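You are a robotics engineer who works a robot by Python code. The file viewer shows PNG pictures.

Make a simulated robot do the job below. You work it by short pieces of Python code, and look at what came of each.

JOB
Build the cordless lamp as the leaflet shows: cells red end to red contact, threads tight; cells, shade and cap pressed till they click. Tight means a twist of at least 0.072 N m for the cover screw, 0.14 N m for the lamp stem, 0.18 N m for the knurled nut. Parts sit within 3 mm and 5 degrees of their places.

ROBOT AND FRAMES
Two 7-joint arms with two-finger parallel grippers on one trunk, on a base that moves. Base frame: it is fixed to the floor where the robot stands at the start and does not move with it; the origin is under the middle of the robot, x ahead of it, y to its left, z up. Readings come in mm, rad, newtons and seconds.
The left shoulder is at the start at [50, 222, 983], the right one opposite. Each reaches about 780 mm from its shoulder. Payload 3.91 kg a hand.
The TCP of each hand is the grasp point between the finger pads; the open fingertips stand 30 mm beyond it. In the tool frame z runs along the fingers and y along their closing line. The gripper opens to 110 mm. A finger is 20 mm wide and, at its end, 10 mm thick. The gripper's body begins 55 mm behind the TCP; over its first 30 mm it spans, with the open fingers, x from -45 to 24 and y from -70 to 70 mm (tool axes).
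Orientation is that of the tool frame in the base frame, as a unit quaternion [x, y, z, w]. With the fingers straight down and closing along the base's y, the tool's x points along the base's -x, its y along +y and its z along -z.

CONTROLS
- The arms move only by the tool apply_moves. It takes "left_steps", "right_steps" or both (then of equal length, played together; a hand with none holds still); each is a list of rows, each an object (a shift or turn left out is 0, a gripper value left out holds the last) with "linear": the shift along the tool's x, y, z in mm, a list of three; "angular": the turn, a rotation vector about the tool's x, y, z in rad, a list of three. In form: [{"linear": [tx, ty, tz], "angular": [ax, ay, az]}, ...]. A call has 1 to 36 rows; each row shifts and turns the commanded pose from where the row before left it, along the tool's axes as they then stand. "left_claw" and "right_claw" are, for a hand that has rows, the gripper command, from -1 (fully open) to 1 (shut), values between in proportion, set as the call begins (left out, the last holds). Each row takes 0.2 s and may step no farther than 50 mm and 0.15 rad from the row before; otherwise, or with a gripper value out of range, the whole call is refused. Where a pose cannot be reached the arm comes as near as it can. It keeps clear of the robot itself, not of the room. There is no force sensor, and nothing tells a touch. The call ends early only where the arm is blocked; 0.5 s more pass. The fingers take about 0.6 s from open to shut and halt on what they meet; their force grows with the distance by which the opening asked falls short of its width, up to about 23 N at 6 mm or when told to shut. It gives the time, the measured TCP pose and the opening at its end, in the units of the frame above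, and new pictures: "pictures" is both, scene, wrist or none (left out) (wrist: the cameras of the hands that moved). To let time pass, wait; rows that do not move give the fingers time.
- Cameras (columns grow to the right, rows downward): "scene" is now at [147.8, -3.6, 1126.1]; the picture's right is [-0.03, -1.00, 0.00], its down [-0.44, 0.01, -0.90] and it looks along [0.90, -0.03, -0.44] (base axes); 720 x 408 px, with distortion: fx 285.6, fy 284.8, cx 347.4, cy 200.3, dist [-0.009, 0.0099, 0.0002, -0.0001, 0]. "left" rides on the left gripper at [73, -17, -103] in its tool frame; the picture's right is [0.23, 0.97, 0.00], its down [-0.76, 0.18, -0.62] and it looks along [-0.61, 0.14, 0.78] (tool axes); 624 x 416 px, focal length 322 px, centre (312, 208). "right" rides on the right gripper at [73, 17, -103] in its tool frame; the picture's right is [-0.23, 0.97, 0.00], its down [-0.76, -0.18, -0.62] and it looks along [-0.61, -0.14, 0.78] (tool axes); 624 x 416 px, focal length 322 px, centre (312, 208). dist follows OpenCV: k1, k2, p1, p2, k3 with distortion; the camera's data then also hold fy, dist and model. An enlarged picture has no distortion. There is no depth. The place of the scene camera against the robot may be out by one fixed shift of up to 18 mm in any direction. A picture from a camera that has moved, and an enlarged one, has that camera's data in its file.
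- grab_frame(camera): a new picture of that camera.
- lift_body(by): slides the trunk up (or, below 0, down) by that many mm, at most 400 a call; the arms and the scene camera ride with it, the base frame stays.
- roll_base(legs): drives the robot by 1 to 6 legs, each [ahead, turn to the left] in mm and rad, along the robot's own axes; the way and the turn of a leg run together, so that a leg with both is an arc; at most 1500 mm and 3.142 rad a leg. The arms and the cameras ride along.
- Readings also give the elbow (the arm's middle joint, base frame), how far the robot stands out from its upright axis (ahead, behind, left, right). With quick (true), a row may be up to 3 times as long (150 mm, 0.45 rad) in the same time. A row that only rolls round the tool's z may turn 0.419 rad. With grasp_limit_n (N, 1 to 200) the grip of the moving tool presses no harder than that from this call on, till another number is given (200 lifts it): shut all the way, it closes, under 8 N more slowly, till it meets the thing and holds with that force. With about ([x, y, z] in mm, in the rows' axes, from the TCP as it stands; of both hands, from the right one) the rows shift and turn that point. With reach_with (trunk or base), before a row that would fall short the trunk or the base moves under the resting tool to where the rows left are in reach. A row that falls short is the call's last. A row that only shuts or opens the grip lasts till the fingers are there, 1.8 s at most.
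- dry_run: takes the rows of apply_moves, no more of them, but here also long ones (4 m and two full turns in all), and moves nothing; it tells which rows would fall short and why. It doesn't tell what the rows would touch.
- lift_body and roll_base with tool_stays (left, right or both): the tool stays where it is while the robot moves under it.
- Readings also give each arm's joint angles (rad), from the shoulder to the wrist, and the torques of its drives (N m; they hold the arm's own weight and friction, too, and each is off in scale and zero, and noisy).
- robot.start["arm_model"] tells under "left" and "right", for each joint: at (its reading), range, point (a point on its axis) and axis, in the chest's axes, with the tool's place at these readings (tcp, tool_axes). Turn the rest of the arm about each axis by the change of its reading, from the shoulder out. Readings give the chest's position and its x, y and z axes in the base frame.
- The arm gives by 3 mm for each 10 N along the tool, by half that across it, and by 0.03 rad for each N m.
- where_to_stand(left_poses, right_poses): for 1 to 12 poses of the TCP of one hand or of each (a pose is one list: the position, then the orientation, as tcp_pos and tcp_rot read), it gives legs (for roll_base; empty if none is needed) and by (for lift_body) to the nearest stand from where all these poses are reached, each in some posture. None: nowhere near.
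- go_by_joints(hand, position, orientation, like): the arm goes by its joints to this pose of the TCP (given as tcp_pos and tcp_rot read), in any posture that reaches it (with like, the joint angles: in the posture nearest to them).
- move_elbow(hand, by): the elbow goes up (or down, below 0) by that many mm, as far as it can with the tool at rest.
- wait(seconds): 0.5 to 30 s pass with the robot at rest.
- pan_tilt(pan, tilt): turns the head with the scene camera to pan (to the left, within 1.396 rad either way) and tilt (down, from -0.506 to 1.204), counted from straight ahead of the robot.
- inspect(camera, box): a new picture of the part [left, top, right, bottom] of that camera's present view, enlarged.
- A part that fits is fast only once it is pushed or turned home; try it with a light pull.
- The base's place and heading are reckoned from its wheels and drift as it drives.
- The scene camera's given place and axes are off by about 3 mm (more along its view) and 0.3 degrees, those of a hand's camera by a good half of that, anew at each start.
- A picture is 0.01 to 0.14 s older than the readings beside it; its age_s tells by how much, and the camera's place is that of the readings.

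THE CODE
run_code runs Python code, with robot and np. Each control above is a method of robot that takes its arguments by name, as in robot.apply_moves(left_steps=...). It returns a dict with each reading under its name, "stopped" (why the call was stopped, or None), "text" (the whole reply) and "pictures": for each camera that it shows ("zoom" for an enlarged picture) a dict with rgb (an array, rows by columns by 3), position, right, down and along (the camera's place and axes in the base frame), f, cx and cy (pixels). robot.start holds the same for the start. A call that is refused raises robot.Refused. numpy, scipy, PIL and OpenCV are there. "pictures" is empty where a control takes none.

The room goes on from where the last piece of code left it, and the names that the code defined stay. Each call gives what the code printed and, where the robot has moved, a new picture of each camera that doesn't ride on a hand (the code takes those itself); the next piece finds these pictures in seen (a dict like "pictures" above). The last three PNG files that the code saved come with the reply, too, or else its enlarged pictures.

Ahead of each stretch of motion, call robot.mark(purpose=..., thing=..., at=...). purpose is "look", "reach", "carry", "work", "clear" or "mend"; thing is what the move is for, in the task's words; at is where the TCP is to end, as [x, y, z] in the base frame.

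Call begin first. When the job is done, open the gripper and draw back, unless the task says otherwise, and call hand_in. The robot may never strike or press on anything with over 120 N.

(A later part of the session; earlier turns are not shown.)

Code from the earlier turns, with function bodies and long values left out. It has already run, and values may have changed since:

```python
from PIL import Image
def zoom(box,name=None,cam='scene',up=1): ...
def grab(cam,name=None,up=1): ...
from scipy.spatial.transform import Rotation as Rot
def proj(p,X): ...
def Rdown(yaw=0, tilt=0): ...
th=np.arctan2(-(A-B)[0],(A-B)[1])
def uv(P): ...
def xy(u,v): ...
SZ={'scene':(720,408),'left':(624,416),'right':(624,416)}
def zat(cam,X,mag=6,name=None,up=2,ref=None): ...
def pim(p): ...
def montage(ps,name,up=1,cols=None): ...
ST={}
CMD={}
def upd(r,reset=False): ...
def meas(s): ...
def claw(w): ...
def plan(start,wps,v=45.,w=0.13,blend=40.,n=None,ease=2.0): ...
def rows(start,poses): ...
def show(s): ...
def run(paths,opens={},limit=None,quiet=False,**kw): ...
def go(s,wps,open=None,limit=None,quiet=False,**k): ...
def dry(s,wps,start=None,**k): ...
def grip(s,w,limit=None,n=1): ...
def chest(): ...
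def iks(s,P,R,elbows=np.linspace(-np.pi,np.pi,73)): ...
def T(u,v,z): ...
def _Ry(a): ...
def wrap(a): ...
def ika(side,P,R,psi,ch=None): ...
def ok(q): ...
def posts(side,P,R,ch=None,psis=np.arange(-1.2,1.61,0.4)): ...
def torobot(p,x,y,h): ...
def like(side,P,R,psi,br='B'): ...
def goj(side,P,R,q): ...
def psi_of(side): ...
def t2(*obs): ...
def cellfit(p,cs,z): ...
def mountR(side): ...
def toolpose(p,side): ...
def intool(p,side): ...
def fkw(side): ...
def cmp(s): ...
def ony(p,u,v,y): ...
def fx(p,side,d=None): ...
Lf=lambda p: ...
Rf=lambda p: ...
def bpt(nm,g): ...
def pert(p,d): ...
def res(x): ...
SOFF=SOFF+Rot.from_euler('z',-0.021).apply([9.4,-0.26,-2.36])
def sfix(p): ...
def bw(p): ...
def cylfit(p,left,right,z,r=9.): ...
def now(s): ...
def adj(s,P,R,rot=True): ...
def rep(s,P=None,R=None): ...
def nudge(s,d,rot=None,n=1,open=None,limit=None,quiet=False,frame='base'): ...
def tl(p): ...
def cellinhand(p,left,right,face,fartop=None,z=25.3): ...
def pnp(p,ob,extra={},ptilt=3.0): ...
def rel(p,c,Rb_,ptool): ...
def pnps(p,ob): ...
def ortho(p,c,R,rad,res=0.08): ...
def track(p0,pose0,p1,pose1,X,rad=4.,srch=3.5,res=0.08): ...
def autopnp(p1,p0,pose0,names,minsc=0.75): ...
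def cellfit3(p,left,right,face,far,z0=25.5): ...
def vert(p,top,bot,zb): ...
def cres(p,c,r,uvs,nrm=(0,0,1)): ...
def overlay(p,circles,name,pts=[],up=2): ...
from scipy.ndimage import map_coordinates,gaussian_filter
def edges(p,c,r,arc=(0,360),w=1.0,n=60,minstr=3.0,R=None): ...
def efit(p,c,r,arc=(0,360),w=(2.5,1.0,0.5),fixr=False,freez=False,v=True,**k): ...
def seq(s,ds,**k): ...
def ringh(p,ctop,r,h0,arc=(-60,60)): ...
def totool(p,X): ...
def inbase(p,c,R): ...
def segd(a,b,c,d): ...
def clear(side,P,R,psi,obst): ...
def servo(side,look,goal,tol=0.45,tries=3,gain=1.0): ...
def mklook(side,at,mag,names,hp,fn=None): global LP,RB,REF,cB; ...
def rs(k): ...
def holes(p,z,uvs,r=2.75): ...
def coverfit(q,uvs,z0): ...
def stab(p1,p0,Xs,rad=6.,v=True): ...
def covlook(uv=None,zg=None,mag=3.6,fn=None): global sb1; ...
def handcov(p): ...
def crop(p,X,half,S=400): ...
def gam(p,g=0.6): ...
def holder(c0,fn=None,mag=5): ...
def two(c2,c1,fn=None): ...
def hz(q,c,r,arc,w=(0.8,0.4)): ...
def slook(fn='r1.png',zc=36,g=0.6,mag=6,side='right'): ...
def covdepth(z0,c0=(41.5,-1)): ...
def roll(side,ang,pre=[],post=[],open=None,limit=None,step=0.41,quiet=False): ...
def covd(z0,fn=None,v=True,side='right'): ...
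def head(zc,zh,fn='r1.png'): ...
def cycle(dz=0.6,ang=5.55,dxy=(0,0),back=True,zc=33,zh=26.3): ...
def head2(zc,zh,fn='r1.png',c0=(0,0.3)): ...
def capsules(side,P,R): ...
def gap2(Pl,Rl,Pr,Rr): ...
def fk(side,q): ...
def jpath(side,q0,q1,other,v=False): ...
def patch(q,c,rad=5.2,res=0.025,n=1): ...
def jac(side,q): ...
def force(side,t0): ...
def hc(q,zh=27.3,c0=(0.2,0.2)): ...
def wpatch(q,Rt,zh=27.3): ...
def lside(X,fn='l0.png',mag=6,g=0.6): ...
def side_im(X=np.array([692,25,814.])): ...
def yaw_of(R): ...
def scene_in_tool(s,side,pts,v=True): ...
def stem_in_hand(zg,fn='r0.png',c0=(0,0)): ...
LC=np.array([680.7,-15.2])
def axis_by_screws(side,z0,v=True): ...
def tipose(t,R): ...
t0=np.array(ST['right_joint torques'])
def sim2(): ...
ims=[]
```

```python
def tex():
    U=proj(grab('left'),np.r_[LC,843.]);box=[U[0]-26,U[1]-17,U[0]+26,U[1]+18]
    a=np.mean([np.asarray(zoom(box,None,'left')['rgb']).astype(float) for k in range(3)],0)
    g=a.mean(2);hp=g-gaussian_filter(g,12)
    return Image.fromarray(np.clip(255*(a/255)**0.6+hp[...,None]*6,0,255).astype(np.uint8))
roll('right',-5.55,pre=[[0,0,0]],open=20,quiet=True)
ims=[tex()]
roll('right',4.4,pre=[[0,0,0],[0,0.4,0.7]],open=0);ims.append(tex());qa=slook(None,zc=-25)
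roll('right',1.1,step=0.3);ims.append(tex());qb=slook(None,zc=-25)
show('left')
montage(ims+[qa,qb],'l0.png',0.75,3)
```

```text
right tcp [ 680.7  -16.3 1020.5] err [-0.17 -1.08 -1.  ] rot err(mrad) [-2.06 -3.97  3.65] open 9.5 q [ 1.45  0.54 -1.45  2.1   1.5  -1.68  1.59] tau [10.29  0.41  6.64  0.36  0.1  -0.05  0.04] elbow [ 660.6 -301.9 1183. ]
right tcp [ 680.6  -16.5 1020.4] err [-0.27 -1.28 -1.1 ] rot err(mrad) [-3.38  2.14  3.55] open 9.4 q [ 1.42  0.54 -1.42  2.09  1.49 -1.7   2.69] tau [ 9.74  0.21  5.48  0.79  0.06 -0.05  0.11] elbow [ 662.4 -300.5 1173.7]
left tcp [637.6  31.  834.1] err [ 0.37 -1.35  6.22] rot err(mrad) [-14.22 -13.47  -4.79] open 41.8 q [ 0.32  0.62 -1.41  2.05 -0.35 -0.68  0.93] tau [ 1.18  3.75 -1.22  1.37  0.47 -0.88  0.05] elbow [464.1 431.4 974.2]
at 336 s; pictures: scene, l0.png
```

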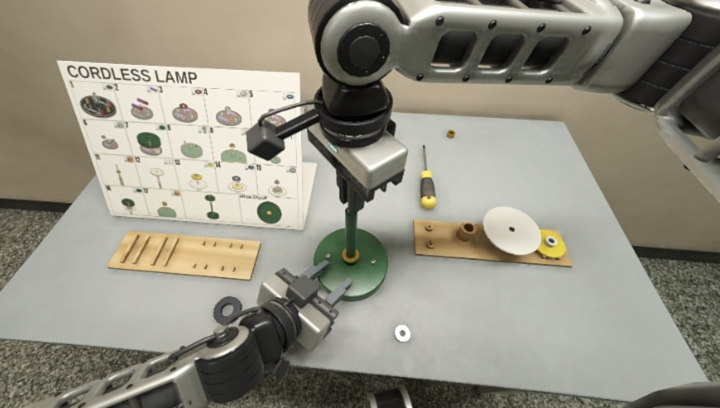

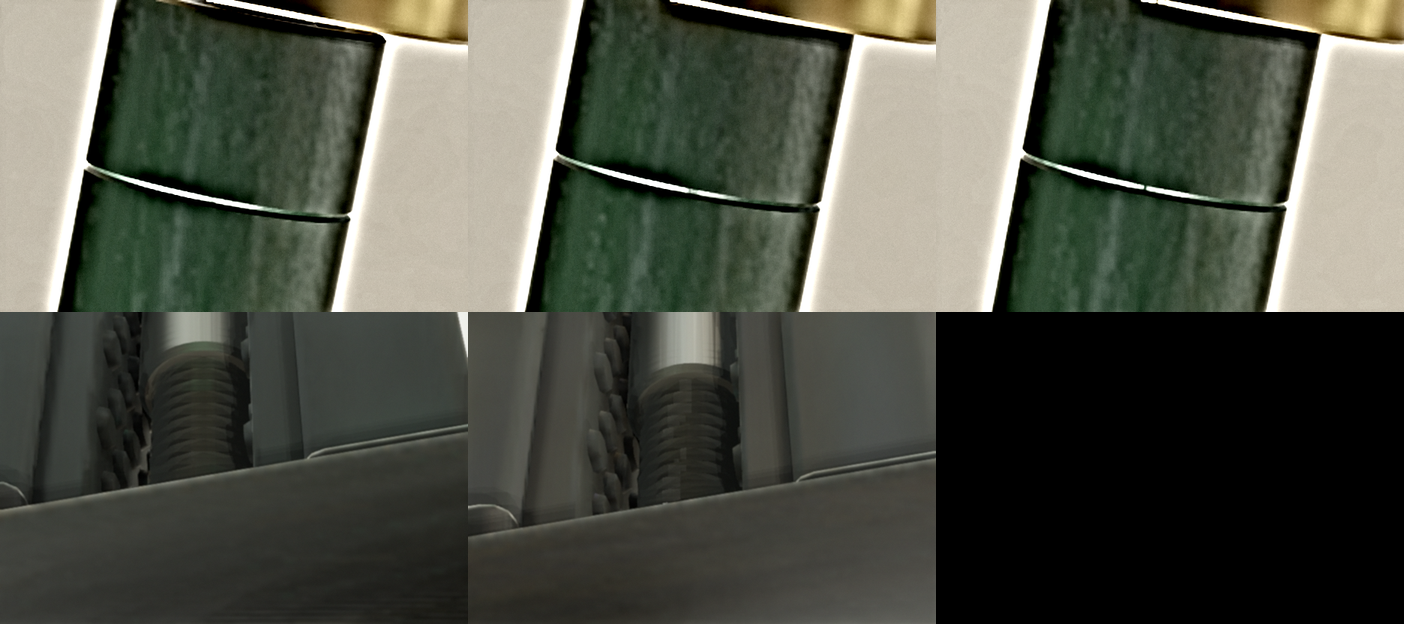

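```python
def unwrap(n=4):
    g0=grab('left');U=proj(g0,np.r_[LC,849.]);box=[U[0]-52,U[1]-35,U[0]+52,U[1]+34]
    ps=[zoom(box,None,'left') for k in range(n)];p=Lf(ps[0]);a=np.mean([np.asarray(q['rgb']).astype(float) for q in ps],0).mean(2)
    d=p['position'][:2]-LC;a0=np.arctan2(d[1],d[0]);t=np.array([-np.sin(a0),np.cos(a0)])
    # centre the cylinder on its silhouette
    ss=np.arange(-14,14,0.02);cs=[]
    for z in (842,856):
        Uu=proj(p,np.c_[LC[0]+t[0]*ss,LC[1]+t[1]*ss,np.full(len(ss),z)])-0.5;v=map_coordinates(a,[Uu[:,1],Uu[:,0]],order=1);m=v<(v[0]+np.median(v[500:900]))/2+10;cs.append((ss[m].min()+ss[m].max())/2)
    A,Z=np.meshgrid(a0+np.radians(np.arange(-65,65.1,0.5)),np.arange(838,860,0.08));off=cs[0]+(cs[1]-cs[0])*(Z-842)/14
    X=np.stack([LC[0]+t[0]*off+9*np.cos(A),LC[1]+t[1]*off+9*np.sin(A),Z],-1).reshape(-1,3);Uu=proj(p,X)-0.5
    im=np.log(map_coordinates(a,[Uu[:,1],Uu[:,0]],order=1).reshape(A.shape)+3);im=im-np.median(im,0,keepdims=True);im=im-np.median(im,1,keepdims=True)
    im=gaussian_filter(im,1.2)-gaussian_filter(im,9);return np.clip(im,-0.05,0.05)
def shift(a,b):
    out=[]
    for s in range(-150,151):
        best=-1
        for dz in range(-8,9,2):
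            A=a[10:-10,max(0,s):a.shape[1]+min(0,s)];B=b[10+dz:a.shape[0]-10+dz,max(0,-s):a.shape[1]+min(0,-s)];best=max(best,np.corrcoef(A.ravel(),B.ravel())[0,1])
        out.append(best)
    i=int(np.argmax(out));return (i-150)*0.5,round(out[i],2),round(float(np.median(out)),2)
U0=unwrap()
roll('right',-3.2,pre=[[0,0,0]],open=20,quiet=True);U1=unwrap();print('while open',shift(U0,U1))
roll('right',1.1,pre=[[0,0,0],[0,0,0.6]],open=0,step=0.3);U2=unwrap();print('step 1',shift(U1,U2))
roll('right',1.1,step=0.3);U3=unwrap();print('step 2',shift(U2,U3))
montage([Image.fromarray((128+u*2500).astype(np.uint8)).convert('RGB') for u in (U0,U1,U2,U3)],'l0.png',1.3,4)
```

```text
while open (0.0, np.float64(0.79), 0.13)
right tcp [ 681.3  -15.8 1020.8] err [ 0.43 -0.58 -0.1 ] rot err(mrad) [1.77 0.93 6.15] open 9.2 q [ 1.47  0.55 -1.46  2.1   1.52 -1.66  0.59] tau [10.43  1.51  6.76  0.09 -0.37  0.02  0.04] elbow [ 659.5 -301.1 1185.7]
step 1 (0.5, np.float64(0.63), 0.12)
right tcp [ 681.5  -15.9 1020.3] err [ 0.63 -0.68 -0.6 ] rot err(mrad) [-2.25 -3.86 -0.42] open 9.2 q [ 1.44  0.54 -1.44  2.09  1.5  -1.68  1.7 ] tau [10.87 -0.15  6.42  0.74  0.27 -0.04  0.06] elbow [ 658.4 -302.2 1179.9]
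step 2 (-1.0, np.float64(0.54), 0.1)
at 342 s; pictures: scene, l0.png
```

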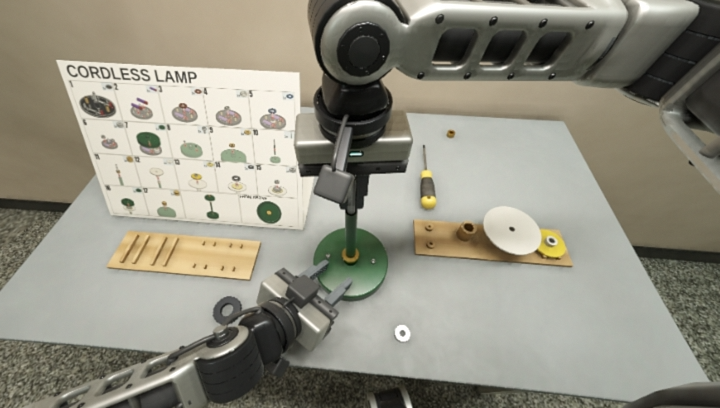

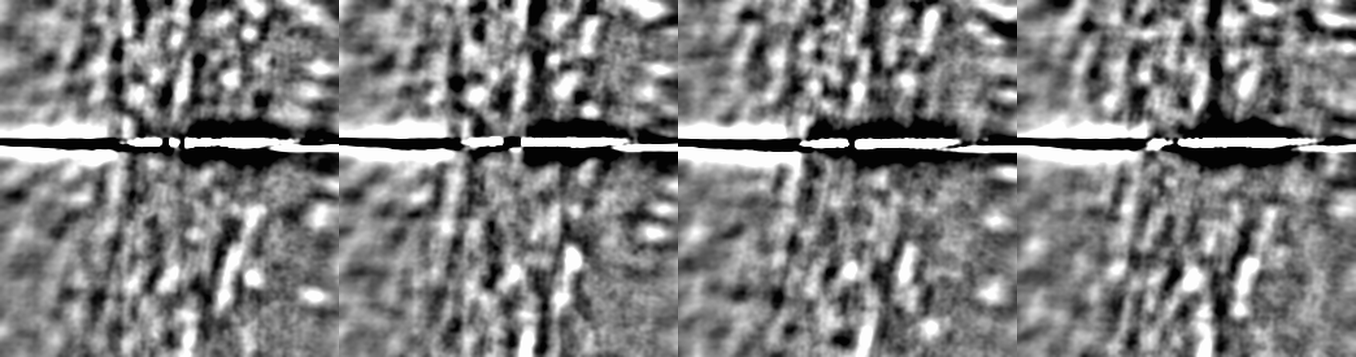

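```python
t0=np.array(ST['right_joint torques']);g0,s0=stem_in_hand(48.3,None)
robot.mark(purpose='work',thing='lamp stem (check the grip on it)',at=[float(LC[0]),float(LC[1]),1019.])
seq('right',[[0,0,-6],[0,0,-12],[0,0,-17]])
print('force on the world',force('right',t0))
g1,s1_=stem_in_hand(47,'r0.png')
```

```text
green top [ 0.23 -0.05 48.3 ] 9.03 by radius [ 0.47  0.01 47.78] | shoulder [ -0.18  -1.28 -22.4 ] 5.019 by radius [  0.1   -1.21 -22.72]
right tcp [ 681.6  -16.3 1013.7] err [ 0.73 -1.08  9.8 ] rot err(mrad) [ -4.77 -11.71  -2.42] open 9.3 q [ 1.43  0.54 -1.46  2.1   1.47 -1.67  1.7 ] tau [ 3.5   0.54  0.3   0.64 -0.06  0.95 -0.08] elbow [ 658.9 -303.6 1174.3]
force on the world [  1.78   4.68 -25.55]
green top [-1.1  -0.35 47.  ] 7.911 by radius [-11.2   -2.7   68.06] | shoulder [ -0.7  -0.8 -23.7] 4.617 by radius [ -6.75  -2.25 -16.87]
at 343 s; pictures: scene, r0.png
```

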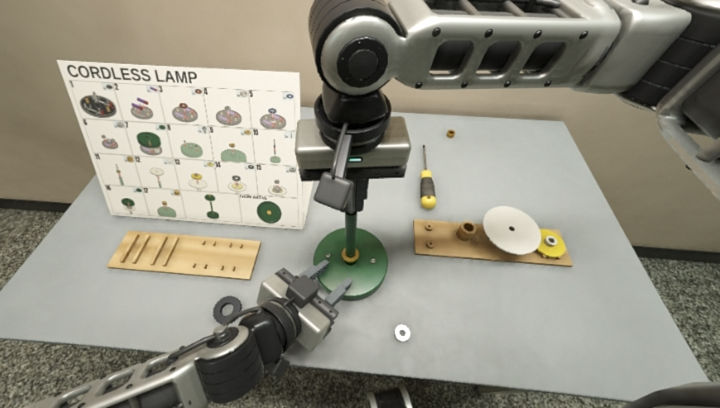

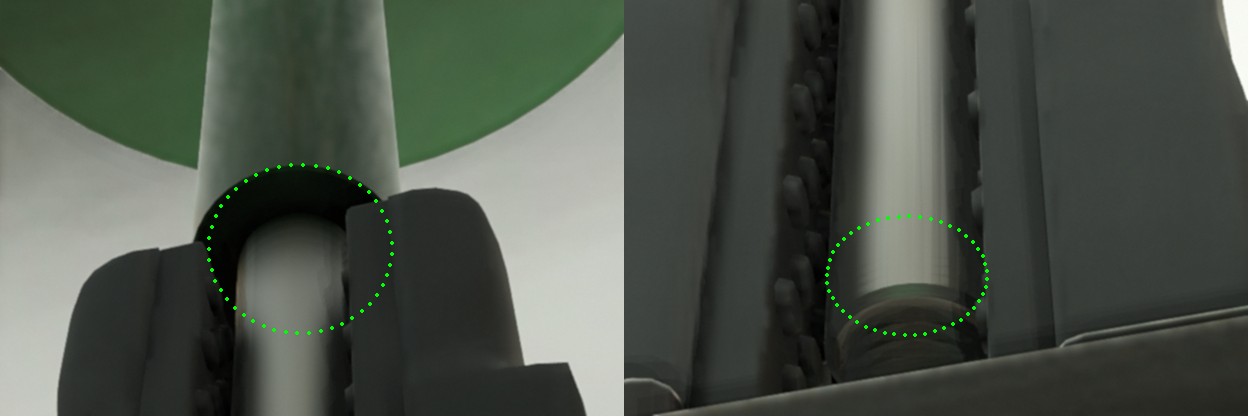

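```python
SA=np.array([681.0,-15.7]);ZT=1063.5
def slant(hd,ti,zg=902.,tz=14.):
    R=Rdown(th+np.radians(hd),np.radians(ti));return np.r_[SA,zg]-R.apply([0,0,tz]),R
print(yaw_of(CMD['right'][1]))
for hd in (150,130,110,90,70,50):
    P,R=slant(hd,48);print('hd',hd,gap2(*CMD['left'],P,R));posts('right',P,R,psis=[-0.3,0.1,0.5])
```

```text
8.168992191129512
hd 150 (56, 'fing', 'fing')
-0.3 elb [ 177. -165. 1069.] [ 0.92  0.67 -1.24  1.61  1.91 -1.43 -1.54] | [ 0.92  0.67 -1.24  1.61 -1.23  1.43  1.6 ]
0.1 elb [ 209. -160. 1140.] [ 1.29  0.69 -1.75  1.61  2.23 -1.18 -1.69] | [ 1.29  0.69 -1.75  1.61 -0.91  1.18  1.45]
0.5 elb [ 228. -127. 1209.] [ 1.61  0.58 -2.23  1.61  2.62 -0.98 -1.94] | [ 1.61  0.58 -2.23  1.61 -0.52  0.98  1.2 ]
hd 130 (56, 'fing', 'fing')
-0.3 elb [ 150. -209. 1064.] [ 0.79  0.81 -1.14  1.81  1.82 -1.17 -1.26] | [ 0.79  0.81 -1.14  1.81 -1.32  1.17  1.88]
0.1 elb [ 188. -205. 1141.] [ 1.25  0.86 -1.74  1.81  2.14 -0.88 -1.41] | [ 1.25  0.86 -1.74  1.81 -1.    0.88  1.73]
0.5 elb [ 215. -169. 1216.] [ 1.64  0.72 -2.28  1.81  2.63 -0.66 -1.75] | [ 1.64  0.72 -2.28  1.81 -0.51  0.66  1.39]
hd 110 (56, 'fing', 'fing')
-0.3 elb [ 119. -242. 1060.] [ 0.62  0.92 -1.05  2.01  1.6  -0.92 -0.9 ] | [ 0.62  0.92 -1.05  2.01 -1.54  0.92  2.24]
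0.1 elb [ 166. -238. 1141.] [ 1.19  0.98 -1.74  2.01  1.87 -0.58 -0.98] | [ 1.19  0.98 -1.74  2.01 -1.27  0.58  2.16]
0.5 elb [ 201. -198. 1219.] [ 1.67  0.83 -2.35  2.01  2.5  -0.3  -1.44] | [ 1.67  0.83 -2.35  2.01 -0.64  0.3   1.7 ]
hd 90 (57, 'fing', 'fing')
-0.3 elb [  96. -261. 1058.] [ 0.49  0.99 -1.03  2.19  1.15 -0.73 -0.33] | [ 0.49  0.99 -1.03  2.19 -1.99  0.73  2.81]
0.1 elb [ 153. -253. 1140.] [ 1.15  1.05 -1.79  2.19  1.07 -0.41 -0.04]
0.5 elb [ 196. -208. 1219.] [ 1.68  0.86 -2.42  2.19  0.19 -0.16  1.05]
hd 70 (58, 'fing', 'fing')
-0.3 elb [  96. -261. 1059.] [ 0.51  0.99 -1.18  2.33  0.49 -0.76  0.45] | [ 0.51  0.99 -1.18  2.33 -2.66  0.76 -2.69]
0.1 elb [ 161. -243. 1138.] [ 1.18  1.   -1.92  2.33  0.21 -0.63  1.  ]
0.5 elb [ 206. -188. 1214.] [ 1.65  0.78 -2.46  2.33 -0.17 -0.62  1.65]
hd 50 (56, 'body', 'body')
-0.3 elb [ 129. -231. 1061.] [ 0.72  0.9  -1.52  2.4   0.02 -1.09  1.13]
0.1 elb [ 193. -194. 1136.] [ 1.27  0.81 -2.1   2.4  -0.04 -1.09  1.55]
0.5 elb [ 228. -126. 1209.] [ 1.62  0.56 -2.49  2.4  -0.1  -1.12  1.97]
at 343 s; pictures: none, as the robot has not moved
```

```python
from scipy.interpolate import PchipInterpolator as PC
Pf,Rf_=slant(140,48,920.);Tf=Rf_.inv().apply(np.r_[SA,ZT]-Pf);print(Tf)
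F=[0,0.15,0.3,0.45,0.6,0.8,1];xT=PC(F,[0,-15,-38,-58,-74,-92,Tf[0]]);zT=PC(F,[-42,-36,-36,-41,-49,-65,Tf[2]]);tT=PC(F,[0,4,12,21,30,41,48])
P,R=CMD['right'];y0=yaw_of(R)
pa=[]
n=19;wt=np.minimum(1,np.minimum(np.arange(n)+0.7,n-np.arange(n)-0.3)/1.5);fs=np.cumsum(wt)/wt.sum()
for f in fs:
    Rr=Rdown(th+np.radians(y0+(140-y0)*f),np.radians(tT(f)));pa.append((np.r_[SA,ZT]-Rr.apply([xT(f),0,zT(f)]),Rr))
st=(P+[0,0,14],R);print(st[0],pa[0][0])
rs=rows(st,pa);print(max(np.linalg.norm(r['angular']) for r in rs),max(np.linalg.norm(r['linear']) for r in rs))
turn=[slant(h,48,920.) for h in np.linspace(140,62,13)[1:]]
print(robot.dry_run(right_steps=rows(CMD['right'],[st]+pa+turn))['text'])
print(min(gap2(*CMD['left'],*b) for b in pa+turn))
```

```text
[-106.64    0.    -82.02]
[ 680.87  -15.22 1017.9 ] [ 679.25  -15.58 1023.03]
0.14135113488036705 10.370140202111193
every row is in reach
(69, 'box', 'fing')
at 343 s; pictures: scene
```

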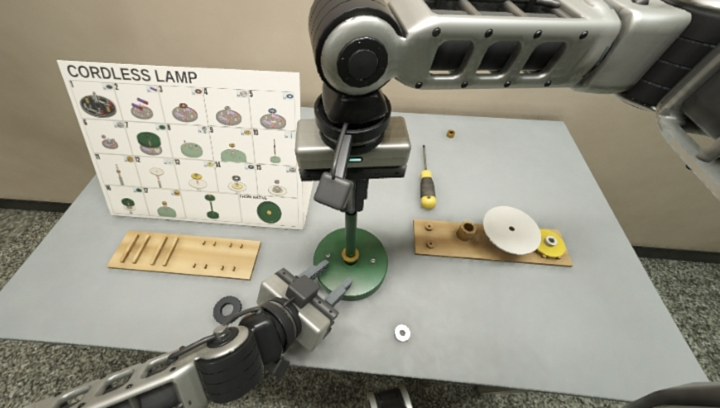

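```python
robot.mark(purpose='reach',thing='lamp stem (green tube)',at=[float(x) for x in Pf])
seq('right',[[0,0,6],[0,0,11]],quiet=True)
run({'right':[CMD['right'],st]+pa},{'right':40})
pr=Rf(grab('right','r0.png',2))
s1=sfix(zat('scene',np.r_[SA,920.],4,'s1.png'))
```

```text
right tcp [687.1 -23.9 928. ] err [ 0.22  0.38 -1.37] rot err(mrad) [ 1.52 -2.34 -1.27] open 40.3 q [ 1.1   0.8  -1.48  1.75  2.05 -1.16 -1.45] tau [ 9.86  1.68  6.56  1.87  0.62  0.05 -0.05] elbow [ 597.4 -369.1 1112.8]
at 349 s; pictures: scene, r0.png, s1.png
```

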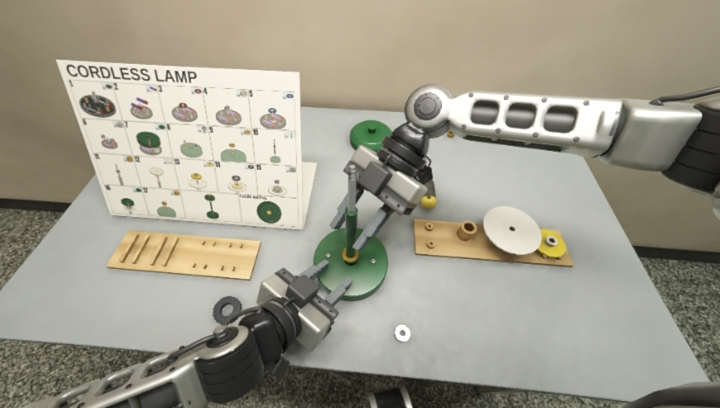

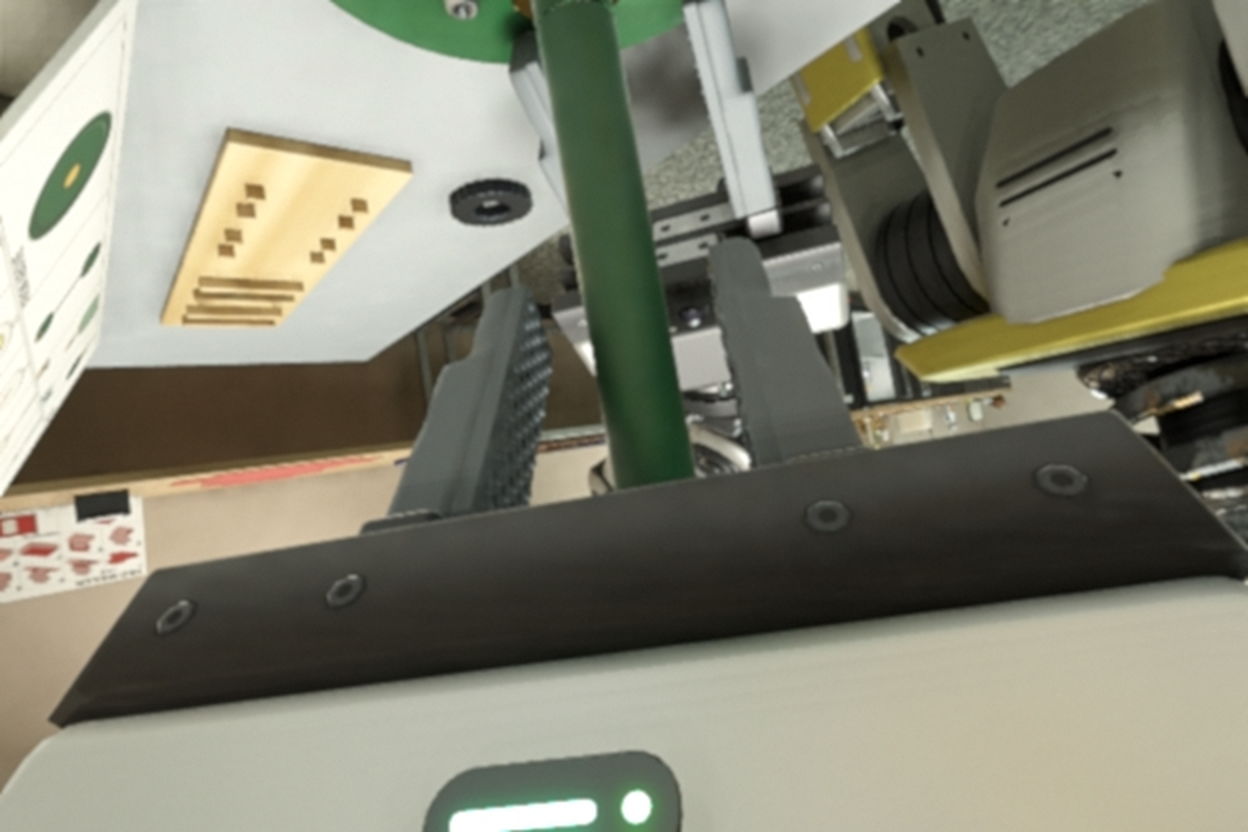

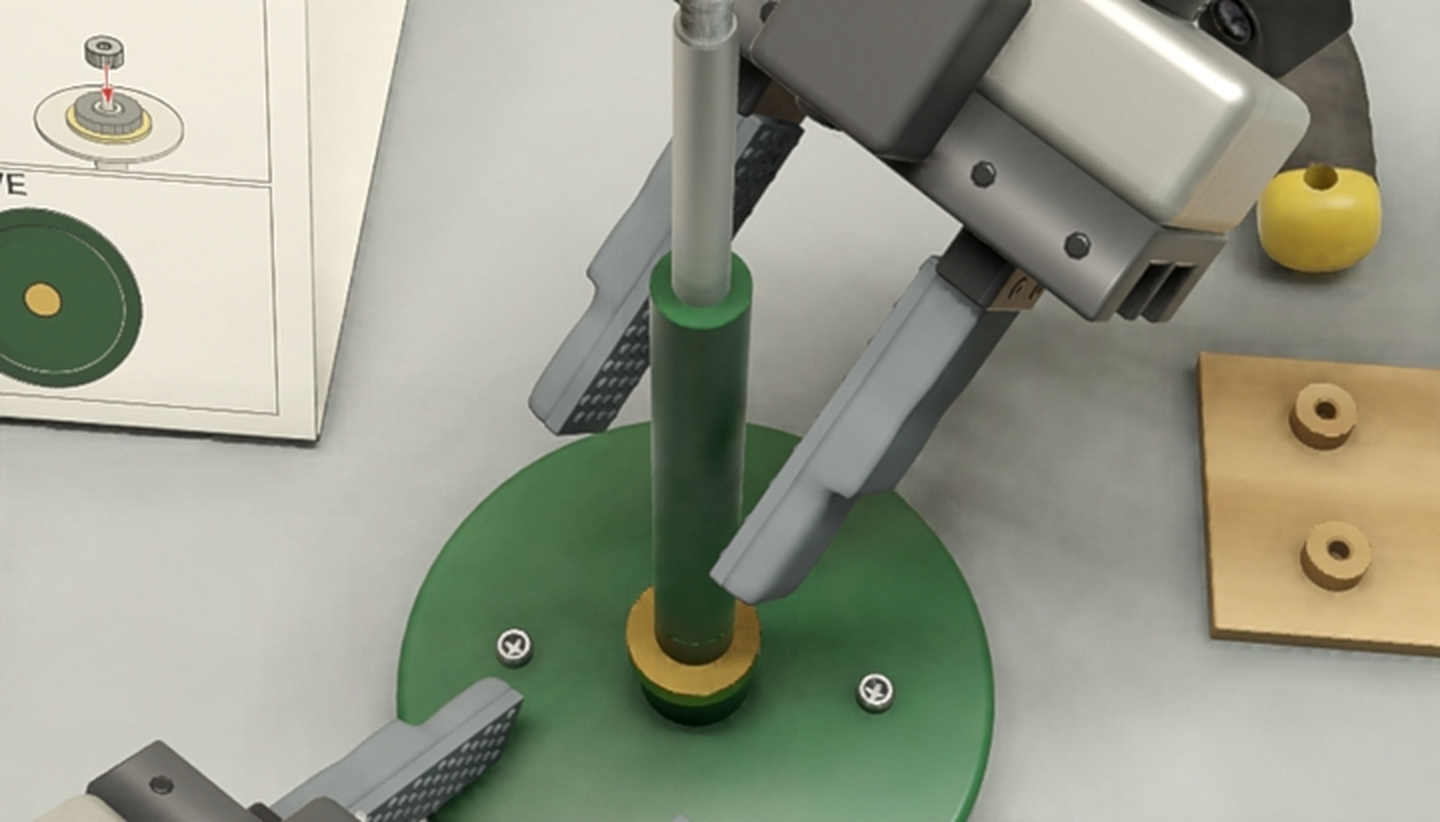

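```python
qr=tl(pr);Rr=CMD['right'][1];up=Rr.inv().apply([0,0,1])
for X in ([0,0,14],np.array([0,0,14])-up*60): print(X,proj(qr,np.array(X,float))*2)
img=np.asarray(qr['rgb']).astype(float)
for s_ in (5,-20,-40,-60):
    ys=np.arange(-13,13,0.05);X=np.array([0,0,14])+up*s_+np.c_[0*ys,ys,0*ys];U=proj(qr,X)-0.5
    c=np.stack([map_coordinates(img[...,k],[U[:,1],U[:,0]],order=1) for k in range(3)],1);g=np.linalg.norm(np.gradient(gaussian_filter(c,(4,0)),axis=0),axis=1)
    a=ys[ys<-5][np.argmax(g[ys<-5])];b=ys[ys>5][np.argmax(g[ys>5])];print(s_,round(a,2),round(b,2),'centre',round((a+b)/2,2))
def avgzoom(cam,X,mag,n=4):
    U=proj(grab(cam),X);W,H=SZ[cam];w,h=W/mag/2,H/mag/2;u=min(max(U[0],w),W-w);v=min(max(U[1],h),H-h)
    ps=[zoom([u-w,v-h,u+w,v+h],None,cam) for k in range(n)];p=dict(ps[0]);p['rgb']=np.mean([np.asarray(q['rgb']).astype(float) for q in ps],0);return p
def enh(p,k=6,g=0.6,s=10):
    a=p['rgb'];m=a.mean(2);hp=m-gaussian_filter(m,s);return Image.fromarray(np.clip(255*(a/255)**g+hp[...,None]*k,0,255).astype(np.uint8))
ta=avgzoom('scene',np.r_[SA,1050.]-np.r_[SOFF[:2],0]*0,6);ta2=avgzoom('right',np.r_[SA,900.],5)
montage([enh(ta,1,0.8),enh(ta2)],'r0.png',1.05)
```

```text
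[0, 0, 14] [625.1  338.53]
[44.59  0.   54.15] [579.77  77.98]
5 -7.5 9.8 centre 1.15
-20 -8.4 9.8 centre 0.7
-40 -7.5 9.75 centre 1.13
-60 -7.4 9.35 centre 0.98
at 349 s; pictures: r0.png
```

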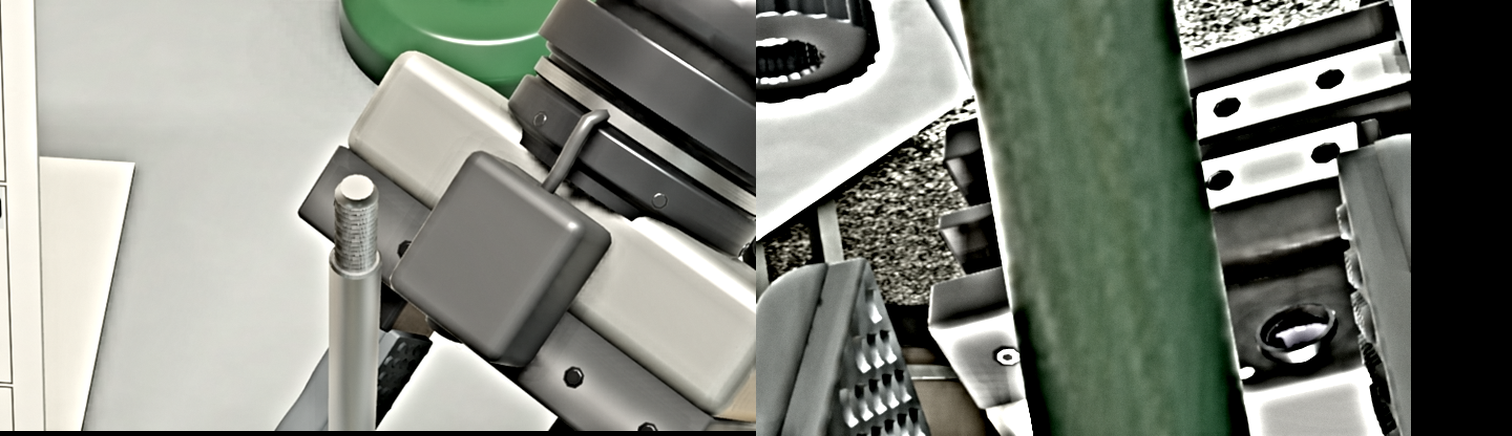

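```python
P,R=CMD['right'];dy=R.apply([0,0.8,0]);SA2=SA+dy[:2]*0.6
nudge('right',[0,0.8,0],frame='tool',n=1,open=0,limit=25)
V0=unwrap();ta2=avgzoom('right',np.r_[SA,900.],5);sA=sfix(zat('scene',np.r_[SA,815.],6,None))
def about(P,R,ang,c):
    Q=Rot.from_euler('z',ang);return np.r_[c,0]+Q.apply(P-np.r_[c,0]),Q*R
P,R=CMD['right']
robot.mark(purpose='work',thing='lamp stem',at=[float(x) for x in about(P,R,-1.35,SA2)[0]])
run({'right':[about(P,R,-a,SA2) for a in (0.05,0.15,0.27,0.39,0.51,0.62,0.68)]},limit=200)
V1=unwrap();tb2=avgzoom('right',CMD['right'][0]+CMD['right'][1].apply(R.inv().apply(np.r_[SA,900.]-P)),5);show('left')
m=np.ones(V0.shape[0],bool);m[95:135]=False
print(shift(V0[m],V1[m]))
montage([enh(ta2),enh(tb2)],'r0.png',1.1)
montage([Image.fromarray((128+u*2500).astype(np.uint8)).convert('RGB') for u in (U3,V0,V1)],'l0.png',1.6,3)
```

```text
right tcp [686.2 -25.7 929.1] err [-0.02 -0.96 -0.27] rot err(mrad) [ 3.99 -1.57 -1.6 ] open 16.9 q [ 1.1   0.8  -1.48  1.75  2.05 -1.16 -1.45] tau [10.63  3.06  6.42  2.01  0.39 -0.01 -0.02] elbow [ 595.5 -366.2 1114.1]
right tcp [678.6 -27.6 928.3] err [-0.86 -1.28 -1.07] rot err(mrad) [2.15 0.25 2.27] open 16.8 q [ 1.05  1.05 -1.57  2.13  1.56 -0.57 -0.62] tau [8.71 2.12 6.82 2.64 0.16 0.94 0.08] elbow [ 544.2 -416.6 1132. ]
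left tcp [637.5  30.8 834.2] err [ 0.27 -1.55  6.32] rot err(mrad) [-14.22 -11.55  -7.67] open 41.7 q [ 0.32  0.62 -1.41  2.05 -0.35 -0.68  0.93] tau [ 1.43  3.66 -1.21  1.21  0.53 -0.91  0.01] elbow [461.  431.5 976.9]
(-0.5, np.float64(0.46), 0.04)
at 352 s; pictures: scene, r0.png, l0.png
```

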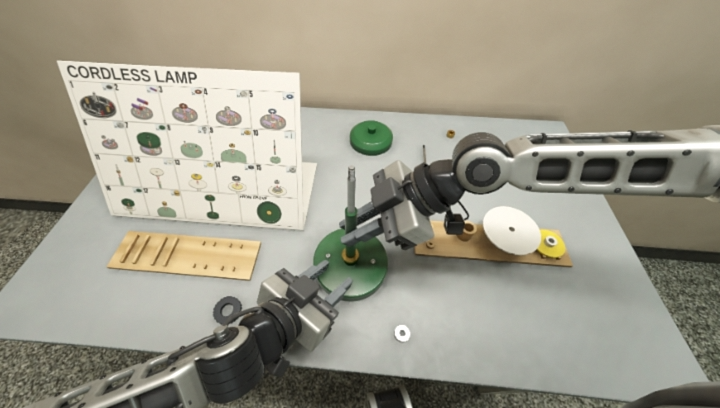

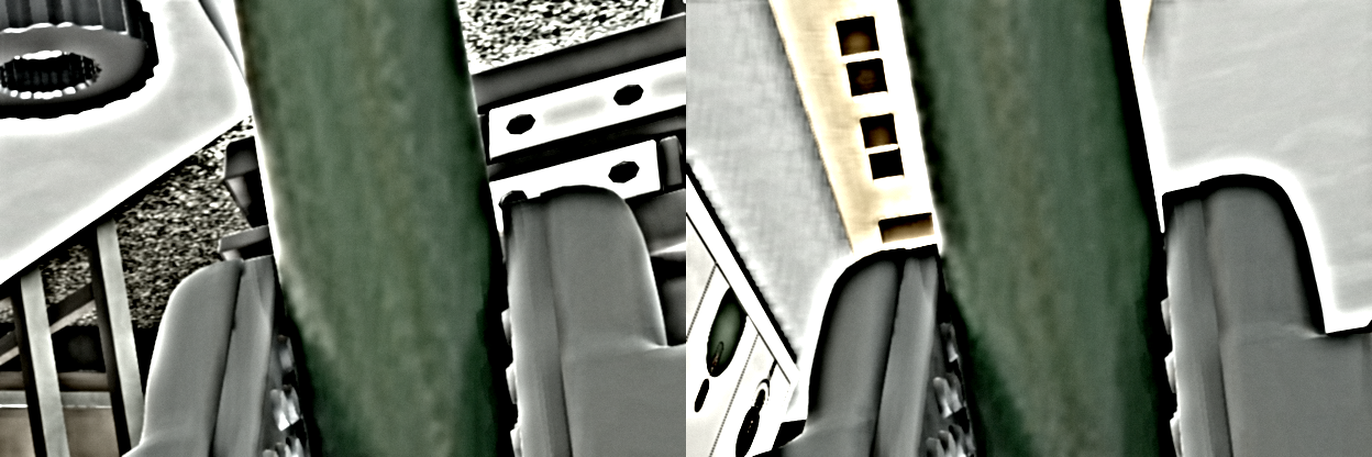

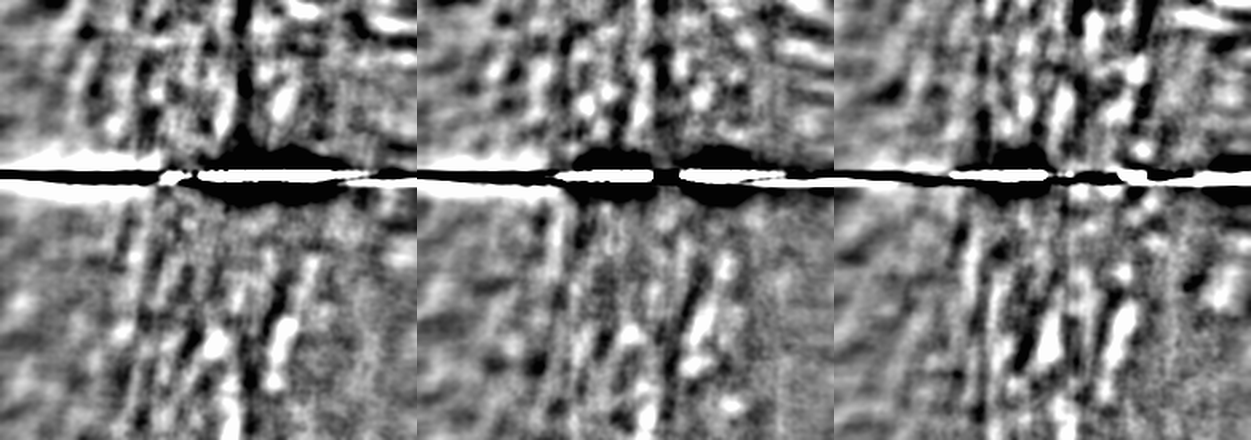

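```python
tb=avgzoom('scene',np.r_[SA,1050.],6)
def topcrop(p):
    a=p['rgb'];im=Image.fromarray(np.clip(a,0,255).astype(np.uint8)).crop((300,155,380,275));return im.resize((480,720),Image.BICUBIC)
montage([topcrop(ta),topcrop(tb)],'s0.png')
```

```text
at 352 s; pictures: s0.png
```

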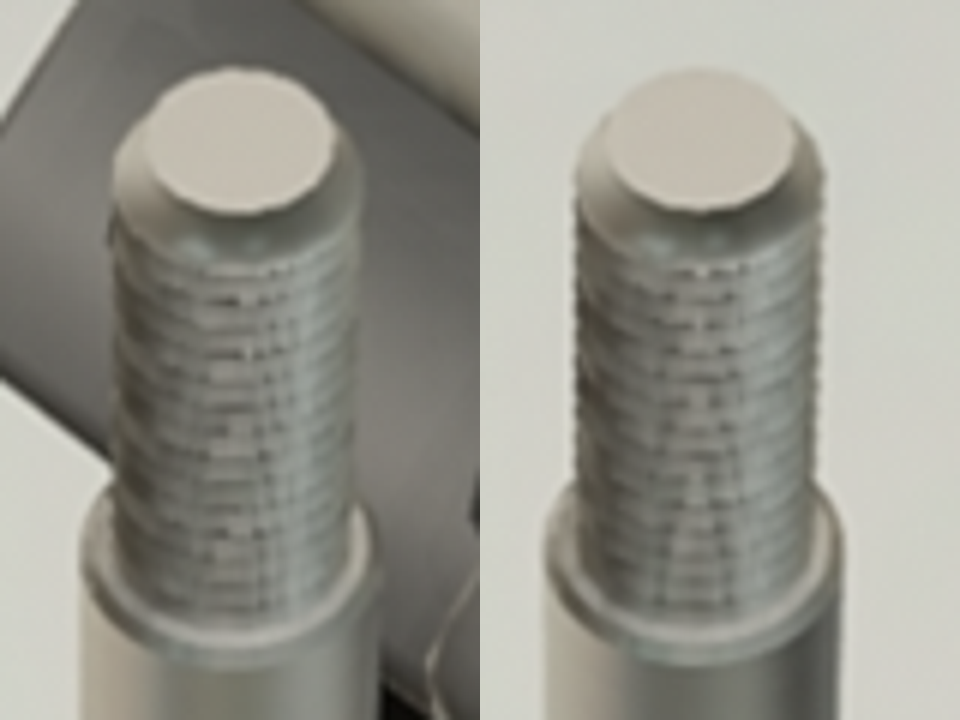

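```python
run({'right':[about(P,R,-a,SA2) for a in (0.74,0.85,0.97,1.09,1.21,1.31,1.37)]})
show('left')
sB=sfix(zat('scene',np.r_[SA,815.],6,None))
montage([sA,sB],'s0.png',1.0,2)
l1=lside(np.r_[LC,840.],'l1.png',5,0.75)
```

```text
right tcp [673.9 -23.4 929.5] err [ 0.77 -0.18  0.13] rot err(mrad) [ 2.02 -4.01  6.74] open 17.5 q [ 0.64  0.98 -1.33  2.41  0.27 -0.9   0.78] tau [ 6.42  3.5   6.02  3.28 -0.91  0.26  0.09] elbow [ 509.8 -407.1 1069.3]
left tcp [637.4  30.9 834.2] err [ 0.17 -1.45  6.32] rot err(mrad) [-13.52 -11.87  -5.18] open 42.0 q [ 0.32  0.62 -1.41  2.05 -0.35 -0.68  0.93] tau [ 1.15  3.5  -1.08  1.23  0.42 -0.81  0.08] elbow [461.  431.5 976.9]
at 354 s; pictures: scene, s0.png, l1.png
```

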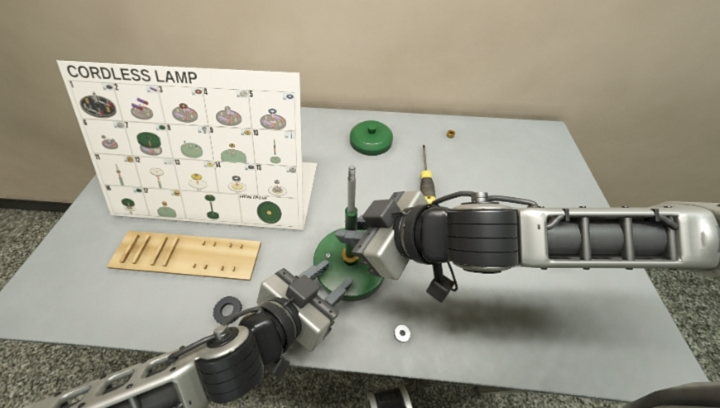

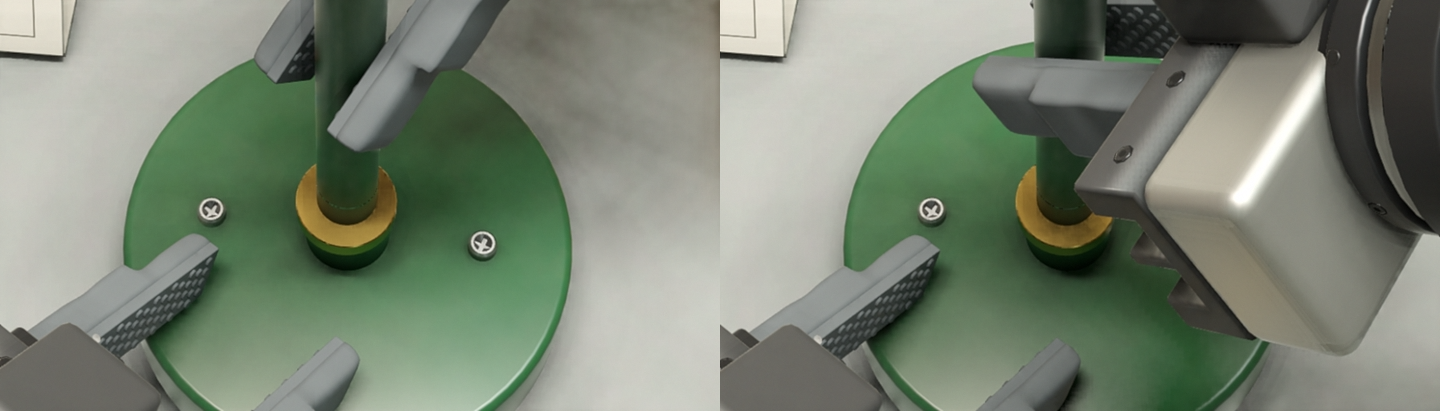

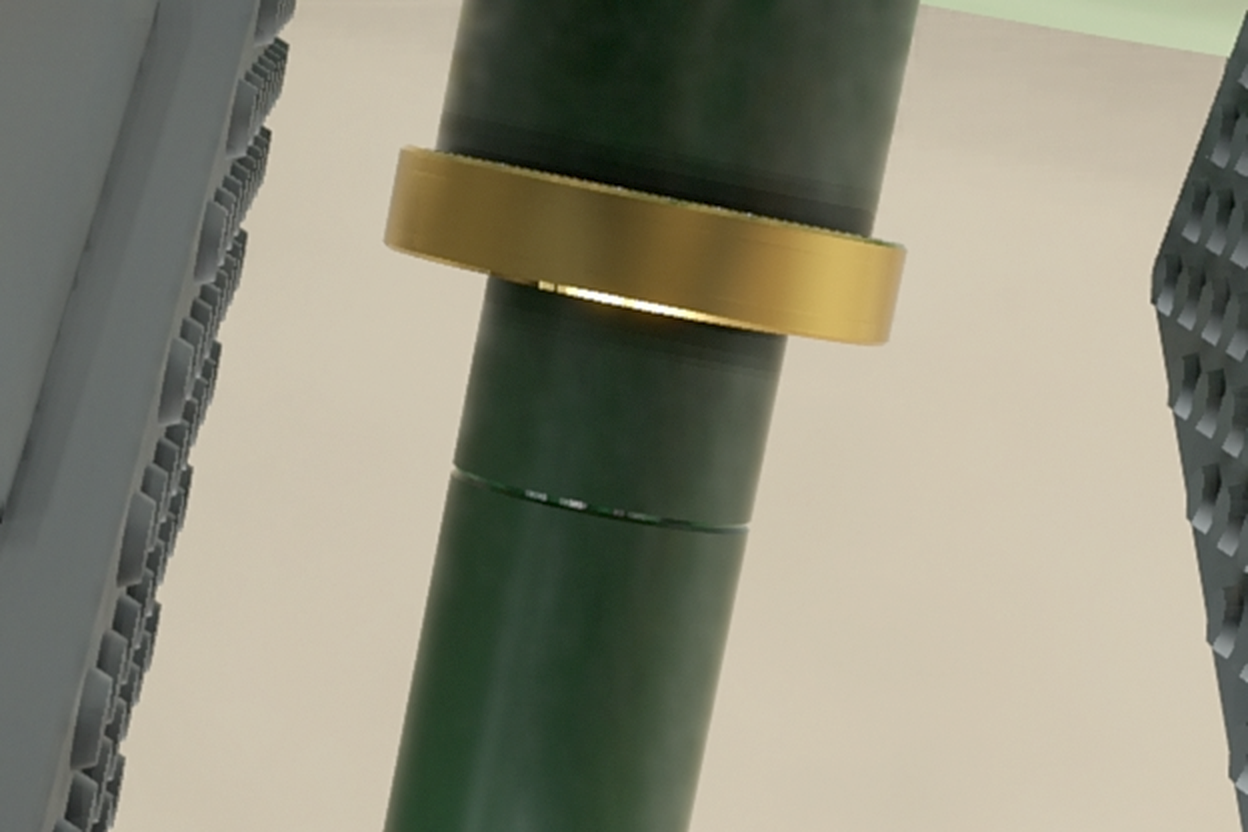

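```python
COL=np.array([994.3,-346.3,793.])
sc_=sfix(zat('scene',COL,6,None));ct=efit(sc_,COL,10.5,arc=(90,270),w=(3,1.5,0.5));overlay(sc_,[ct],'s0.png')
Rc=Rdown(th+np.radians(2),np.radians(45))
def corner(t,R): return (np.array(t,float)-R.apply([9.5,0,29.5]),R)
Pc=corner(np.r_[ct[0][:2],807.],Rc)[0]
P,R=CMD['right']
wps=[(P+R.apply([0,0,-60]),R),(T(400,-30,925),Rdown(th+np.radians(18),np.radians(45))),(Pc+[-10,3,25],Rc),(Pc,Rc)]
pl=plan(CMD['right'],wps,v=45,w=0.12,blend=35)
STEM2=np.array([[*SA,835.],[*SA,ZT]])
for P_,R_ in pl: print(np.round(uv(P_)),round(P_[2]),min(clear('right',P_,R_,-0.2,STEM2).items(),key=lambda k:k[1]),end=' | ')
print(robot.dry_run(right_steps=rows(CMD['right'],pl+[corner(np.r_[ct[0][:2],781.],Rc)]))['text'])
posts('right',*corner(np.r_[ct[0][:2],781.],Rc),psis=[-0.4,0,0.4])
```

```text
efit [ 996.95 -347.64  793.  ] r 10.383 n 30 inl 30 med 0.13
[165. 152.] 936 ('fing', -32) | [155. 131.] 957 ('fing', -9) | [168. 107.] 966 ('fing', 12) | [204.  86.] 960 ('fing', 44) | [239.  65.] 953 ('body', 69) | [275.  44.] 947 ('body', 83) | [311.  23.] 941 ('body', 106) | [347.   2.] 934 ('body', 136) | [382. -19.] 928 ('body', 169) | [419. -34.] 916 ('body', 203) | [456. -44.] 900 ('wrist', 227) | [493. -54.] 883 ('wrist', 247) | [530. -64.] 866 ('fore', 271) | [550. -67.] 844 ('upper', 269) | [554. -67.] 835 ('upper', 264) | right hand would fall short: row 2, 3 (row 2: joint 4 at its end (1 is at the shoulder); short by 12.0 mm and 0.0 rad; another posture of the arm reaches the last pose; with reach_with the robot looks for a place from which the rows are in reach)
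-0.4 elb [ 162. -156. 1042.] [ 0.78  0.61 -0.9   0.82  0.53 -0.55  0.66] | [ 0.78  0.61 -0.9   0.82 -2.61  0.55 -2.48]
0 elb [ 180. -165. 1076.] [ 0.95  0.68 -1.37  0.82  0.66 -0.46  0.93] | [ 0.95  0.68 -1.37  0.82 -2.48  0.46 -2.21]
0.4 elb [ 199. -157. 1109.] [ 1.15  0.67 -1.86  0.82  0.73 -0.36  1.25] | [ 1.15  0.67 -1.86  0.82 -2.41  0.36 -1.89]
at 354 s; pictures: scene, s0.png
```

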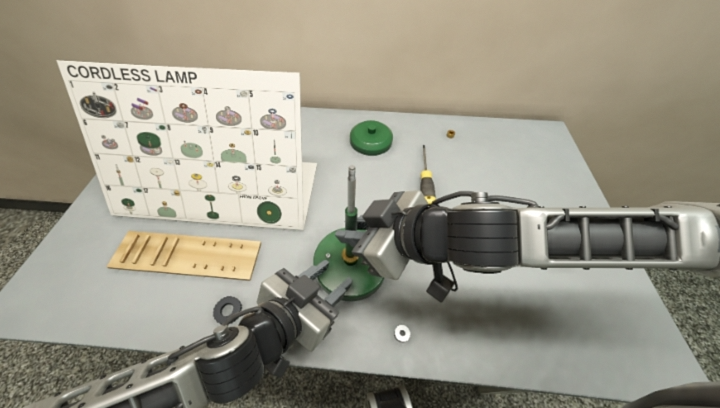

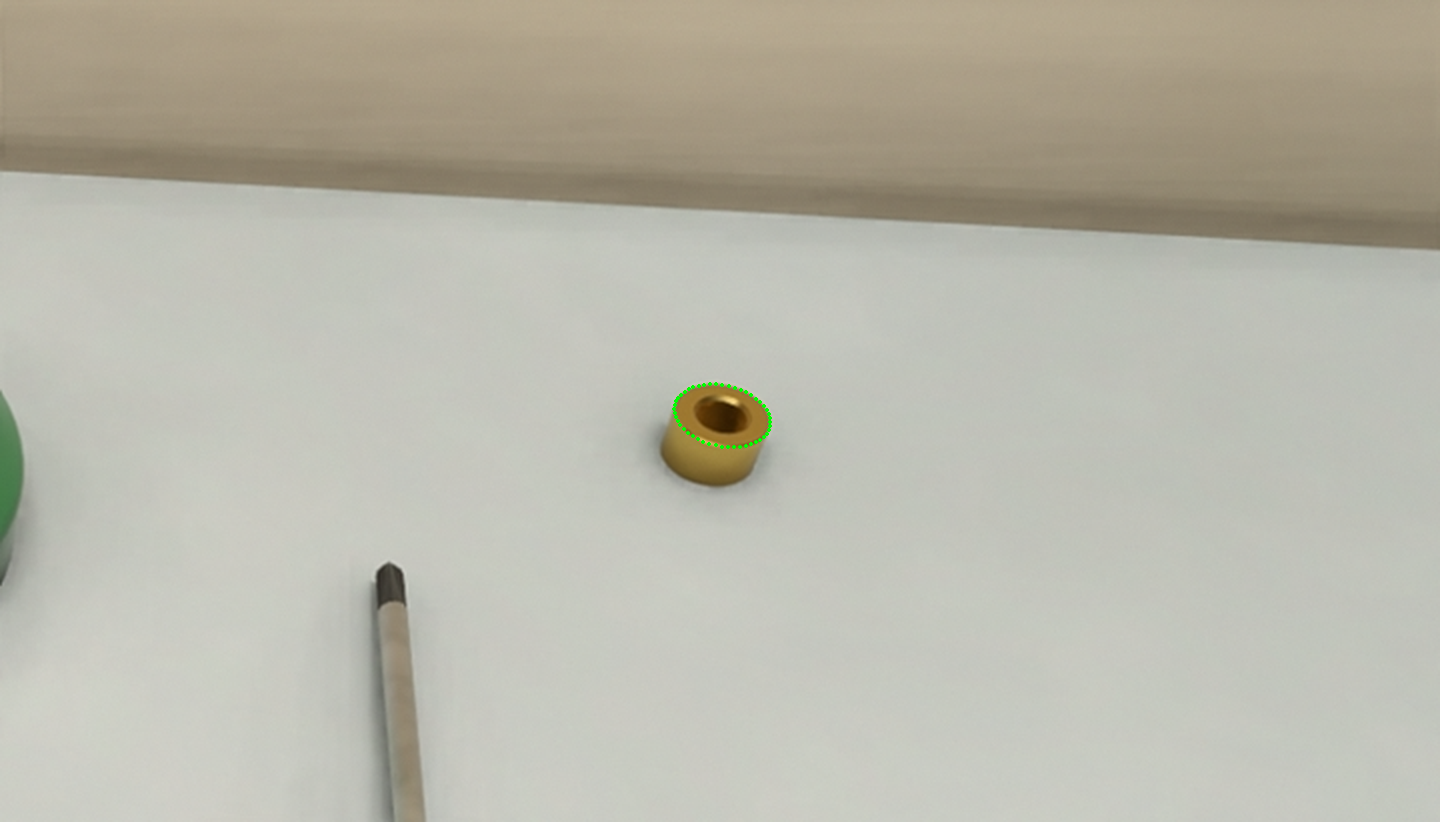

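```python
R1=Rdown(th+np.radians(70),np.radians(47));P1=P+np.r_[xy(-17,-46)-xy(0,0),-10]
wps=[(P1,R1),(T(400,-30,915),Rdown(th+np.radians(18),np.radians(45))),(Pc+[-10,3,25],Rc),(Pc,Rc)]
pl=[CMD['right']]+plan(CMD['right'],wps,v=42,w=0.12,blend=18)
for P_,R_ in pl: print(np.round(uv(P_)),round(P_[2]),min(clear('right',P_,R_,-0.2,STEM2).items(),key=lambda k:k[1]),gap2(*CMD['left'],P_,R_)[0],end=' | ')
r=robot.dry_run(right_steps=rows(CMD['right'],pl+[corner(np.r_[ct[0][:2],781.],Rc)]));print(r['text'])
if 'every row' in r['text']:
    robot.mark(purpose='reach',thing='brass collar',at=[float(x) for x in corner(np.r_[ct[0][:2],781.],Rc)[0]])
    run({'right':pl},{'right':40})
    pr=Rf(grab('right','r0.png',2))
    hr=Rf(zat('right',COL,4,'r1.png'))
    s1=sfix(zat('scene',COL+[0,0,15],6,'s1.png'))
```

```text
[169. 159.] 929 ('fing', -35) 73 | [166. 150.] 927 ('fing', -30) 72 | [156. 124.] 922 ('fing', -3) 74 | [173. 100.] 919 ('fing', 18) 91 | [204.  83.] 918 ('fing', 46) 117 | [235.  65.] 918 ('body', 78) 147 | [266.  47.] 917 ('body', 87) 176 | [297.  29.] 917 ('body', 103) 192 | [328.  11.] 916 ('body', 124) 211 | [359.  -6.] 916 ('body', 149) 234 | [390. -24.] 915 ('body', 177) 259 | [424. -36.] 906 ('body', 208) 273 | [460. -46.] 892 ('wrist', 229) 287 | [496. -55.] 878 ('wrist', 249) 306 | [532. -64.] 864 ('fore', 271) 327 | [550. -67.] 844 ('upper', 269) 338 | [554. -67.] 835 ('upper', 264) 339 | every row is in reach
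right tcp [ 985.2 -346.1  835.4] err [ 2.   -1.79  0.82] rot err(mrad) [-4.4  -8.   -0.55] open 39.8 q [ 0.89  0.71 -1.15  0.94  0.6  -0.58  0.83] tau [12.83  4.45  5.14  2.37 -0.29  0.58 -0.1 ] elbow [ 585.6 -348.7 1069.2]
at 358 s; pictures: scene, r0.png, r1.png, s1.png
```

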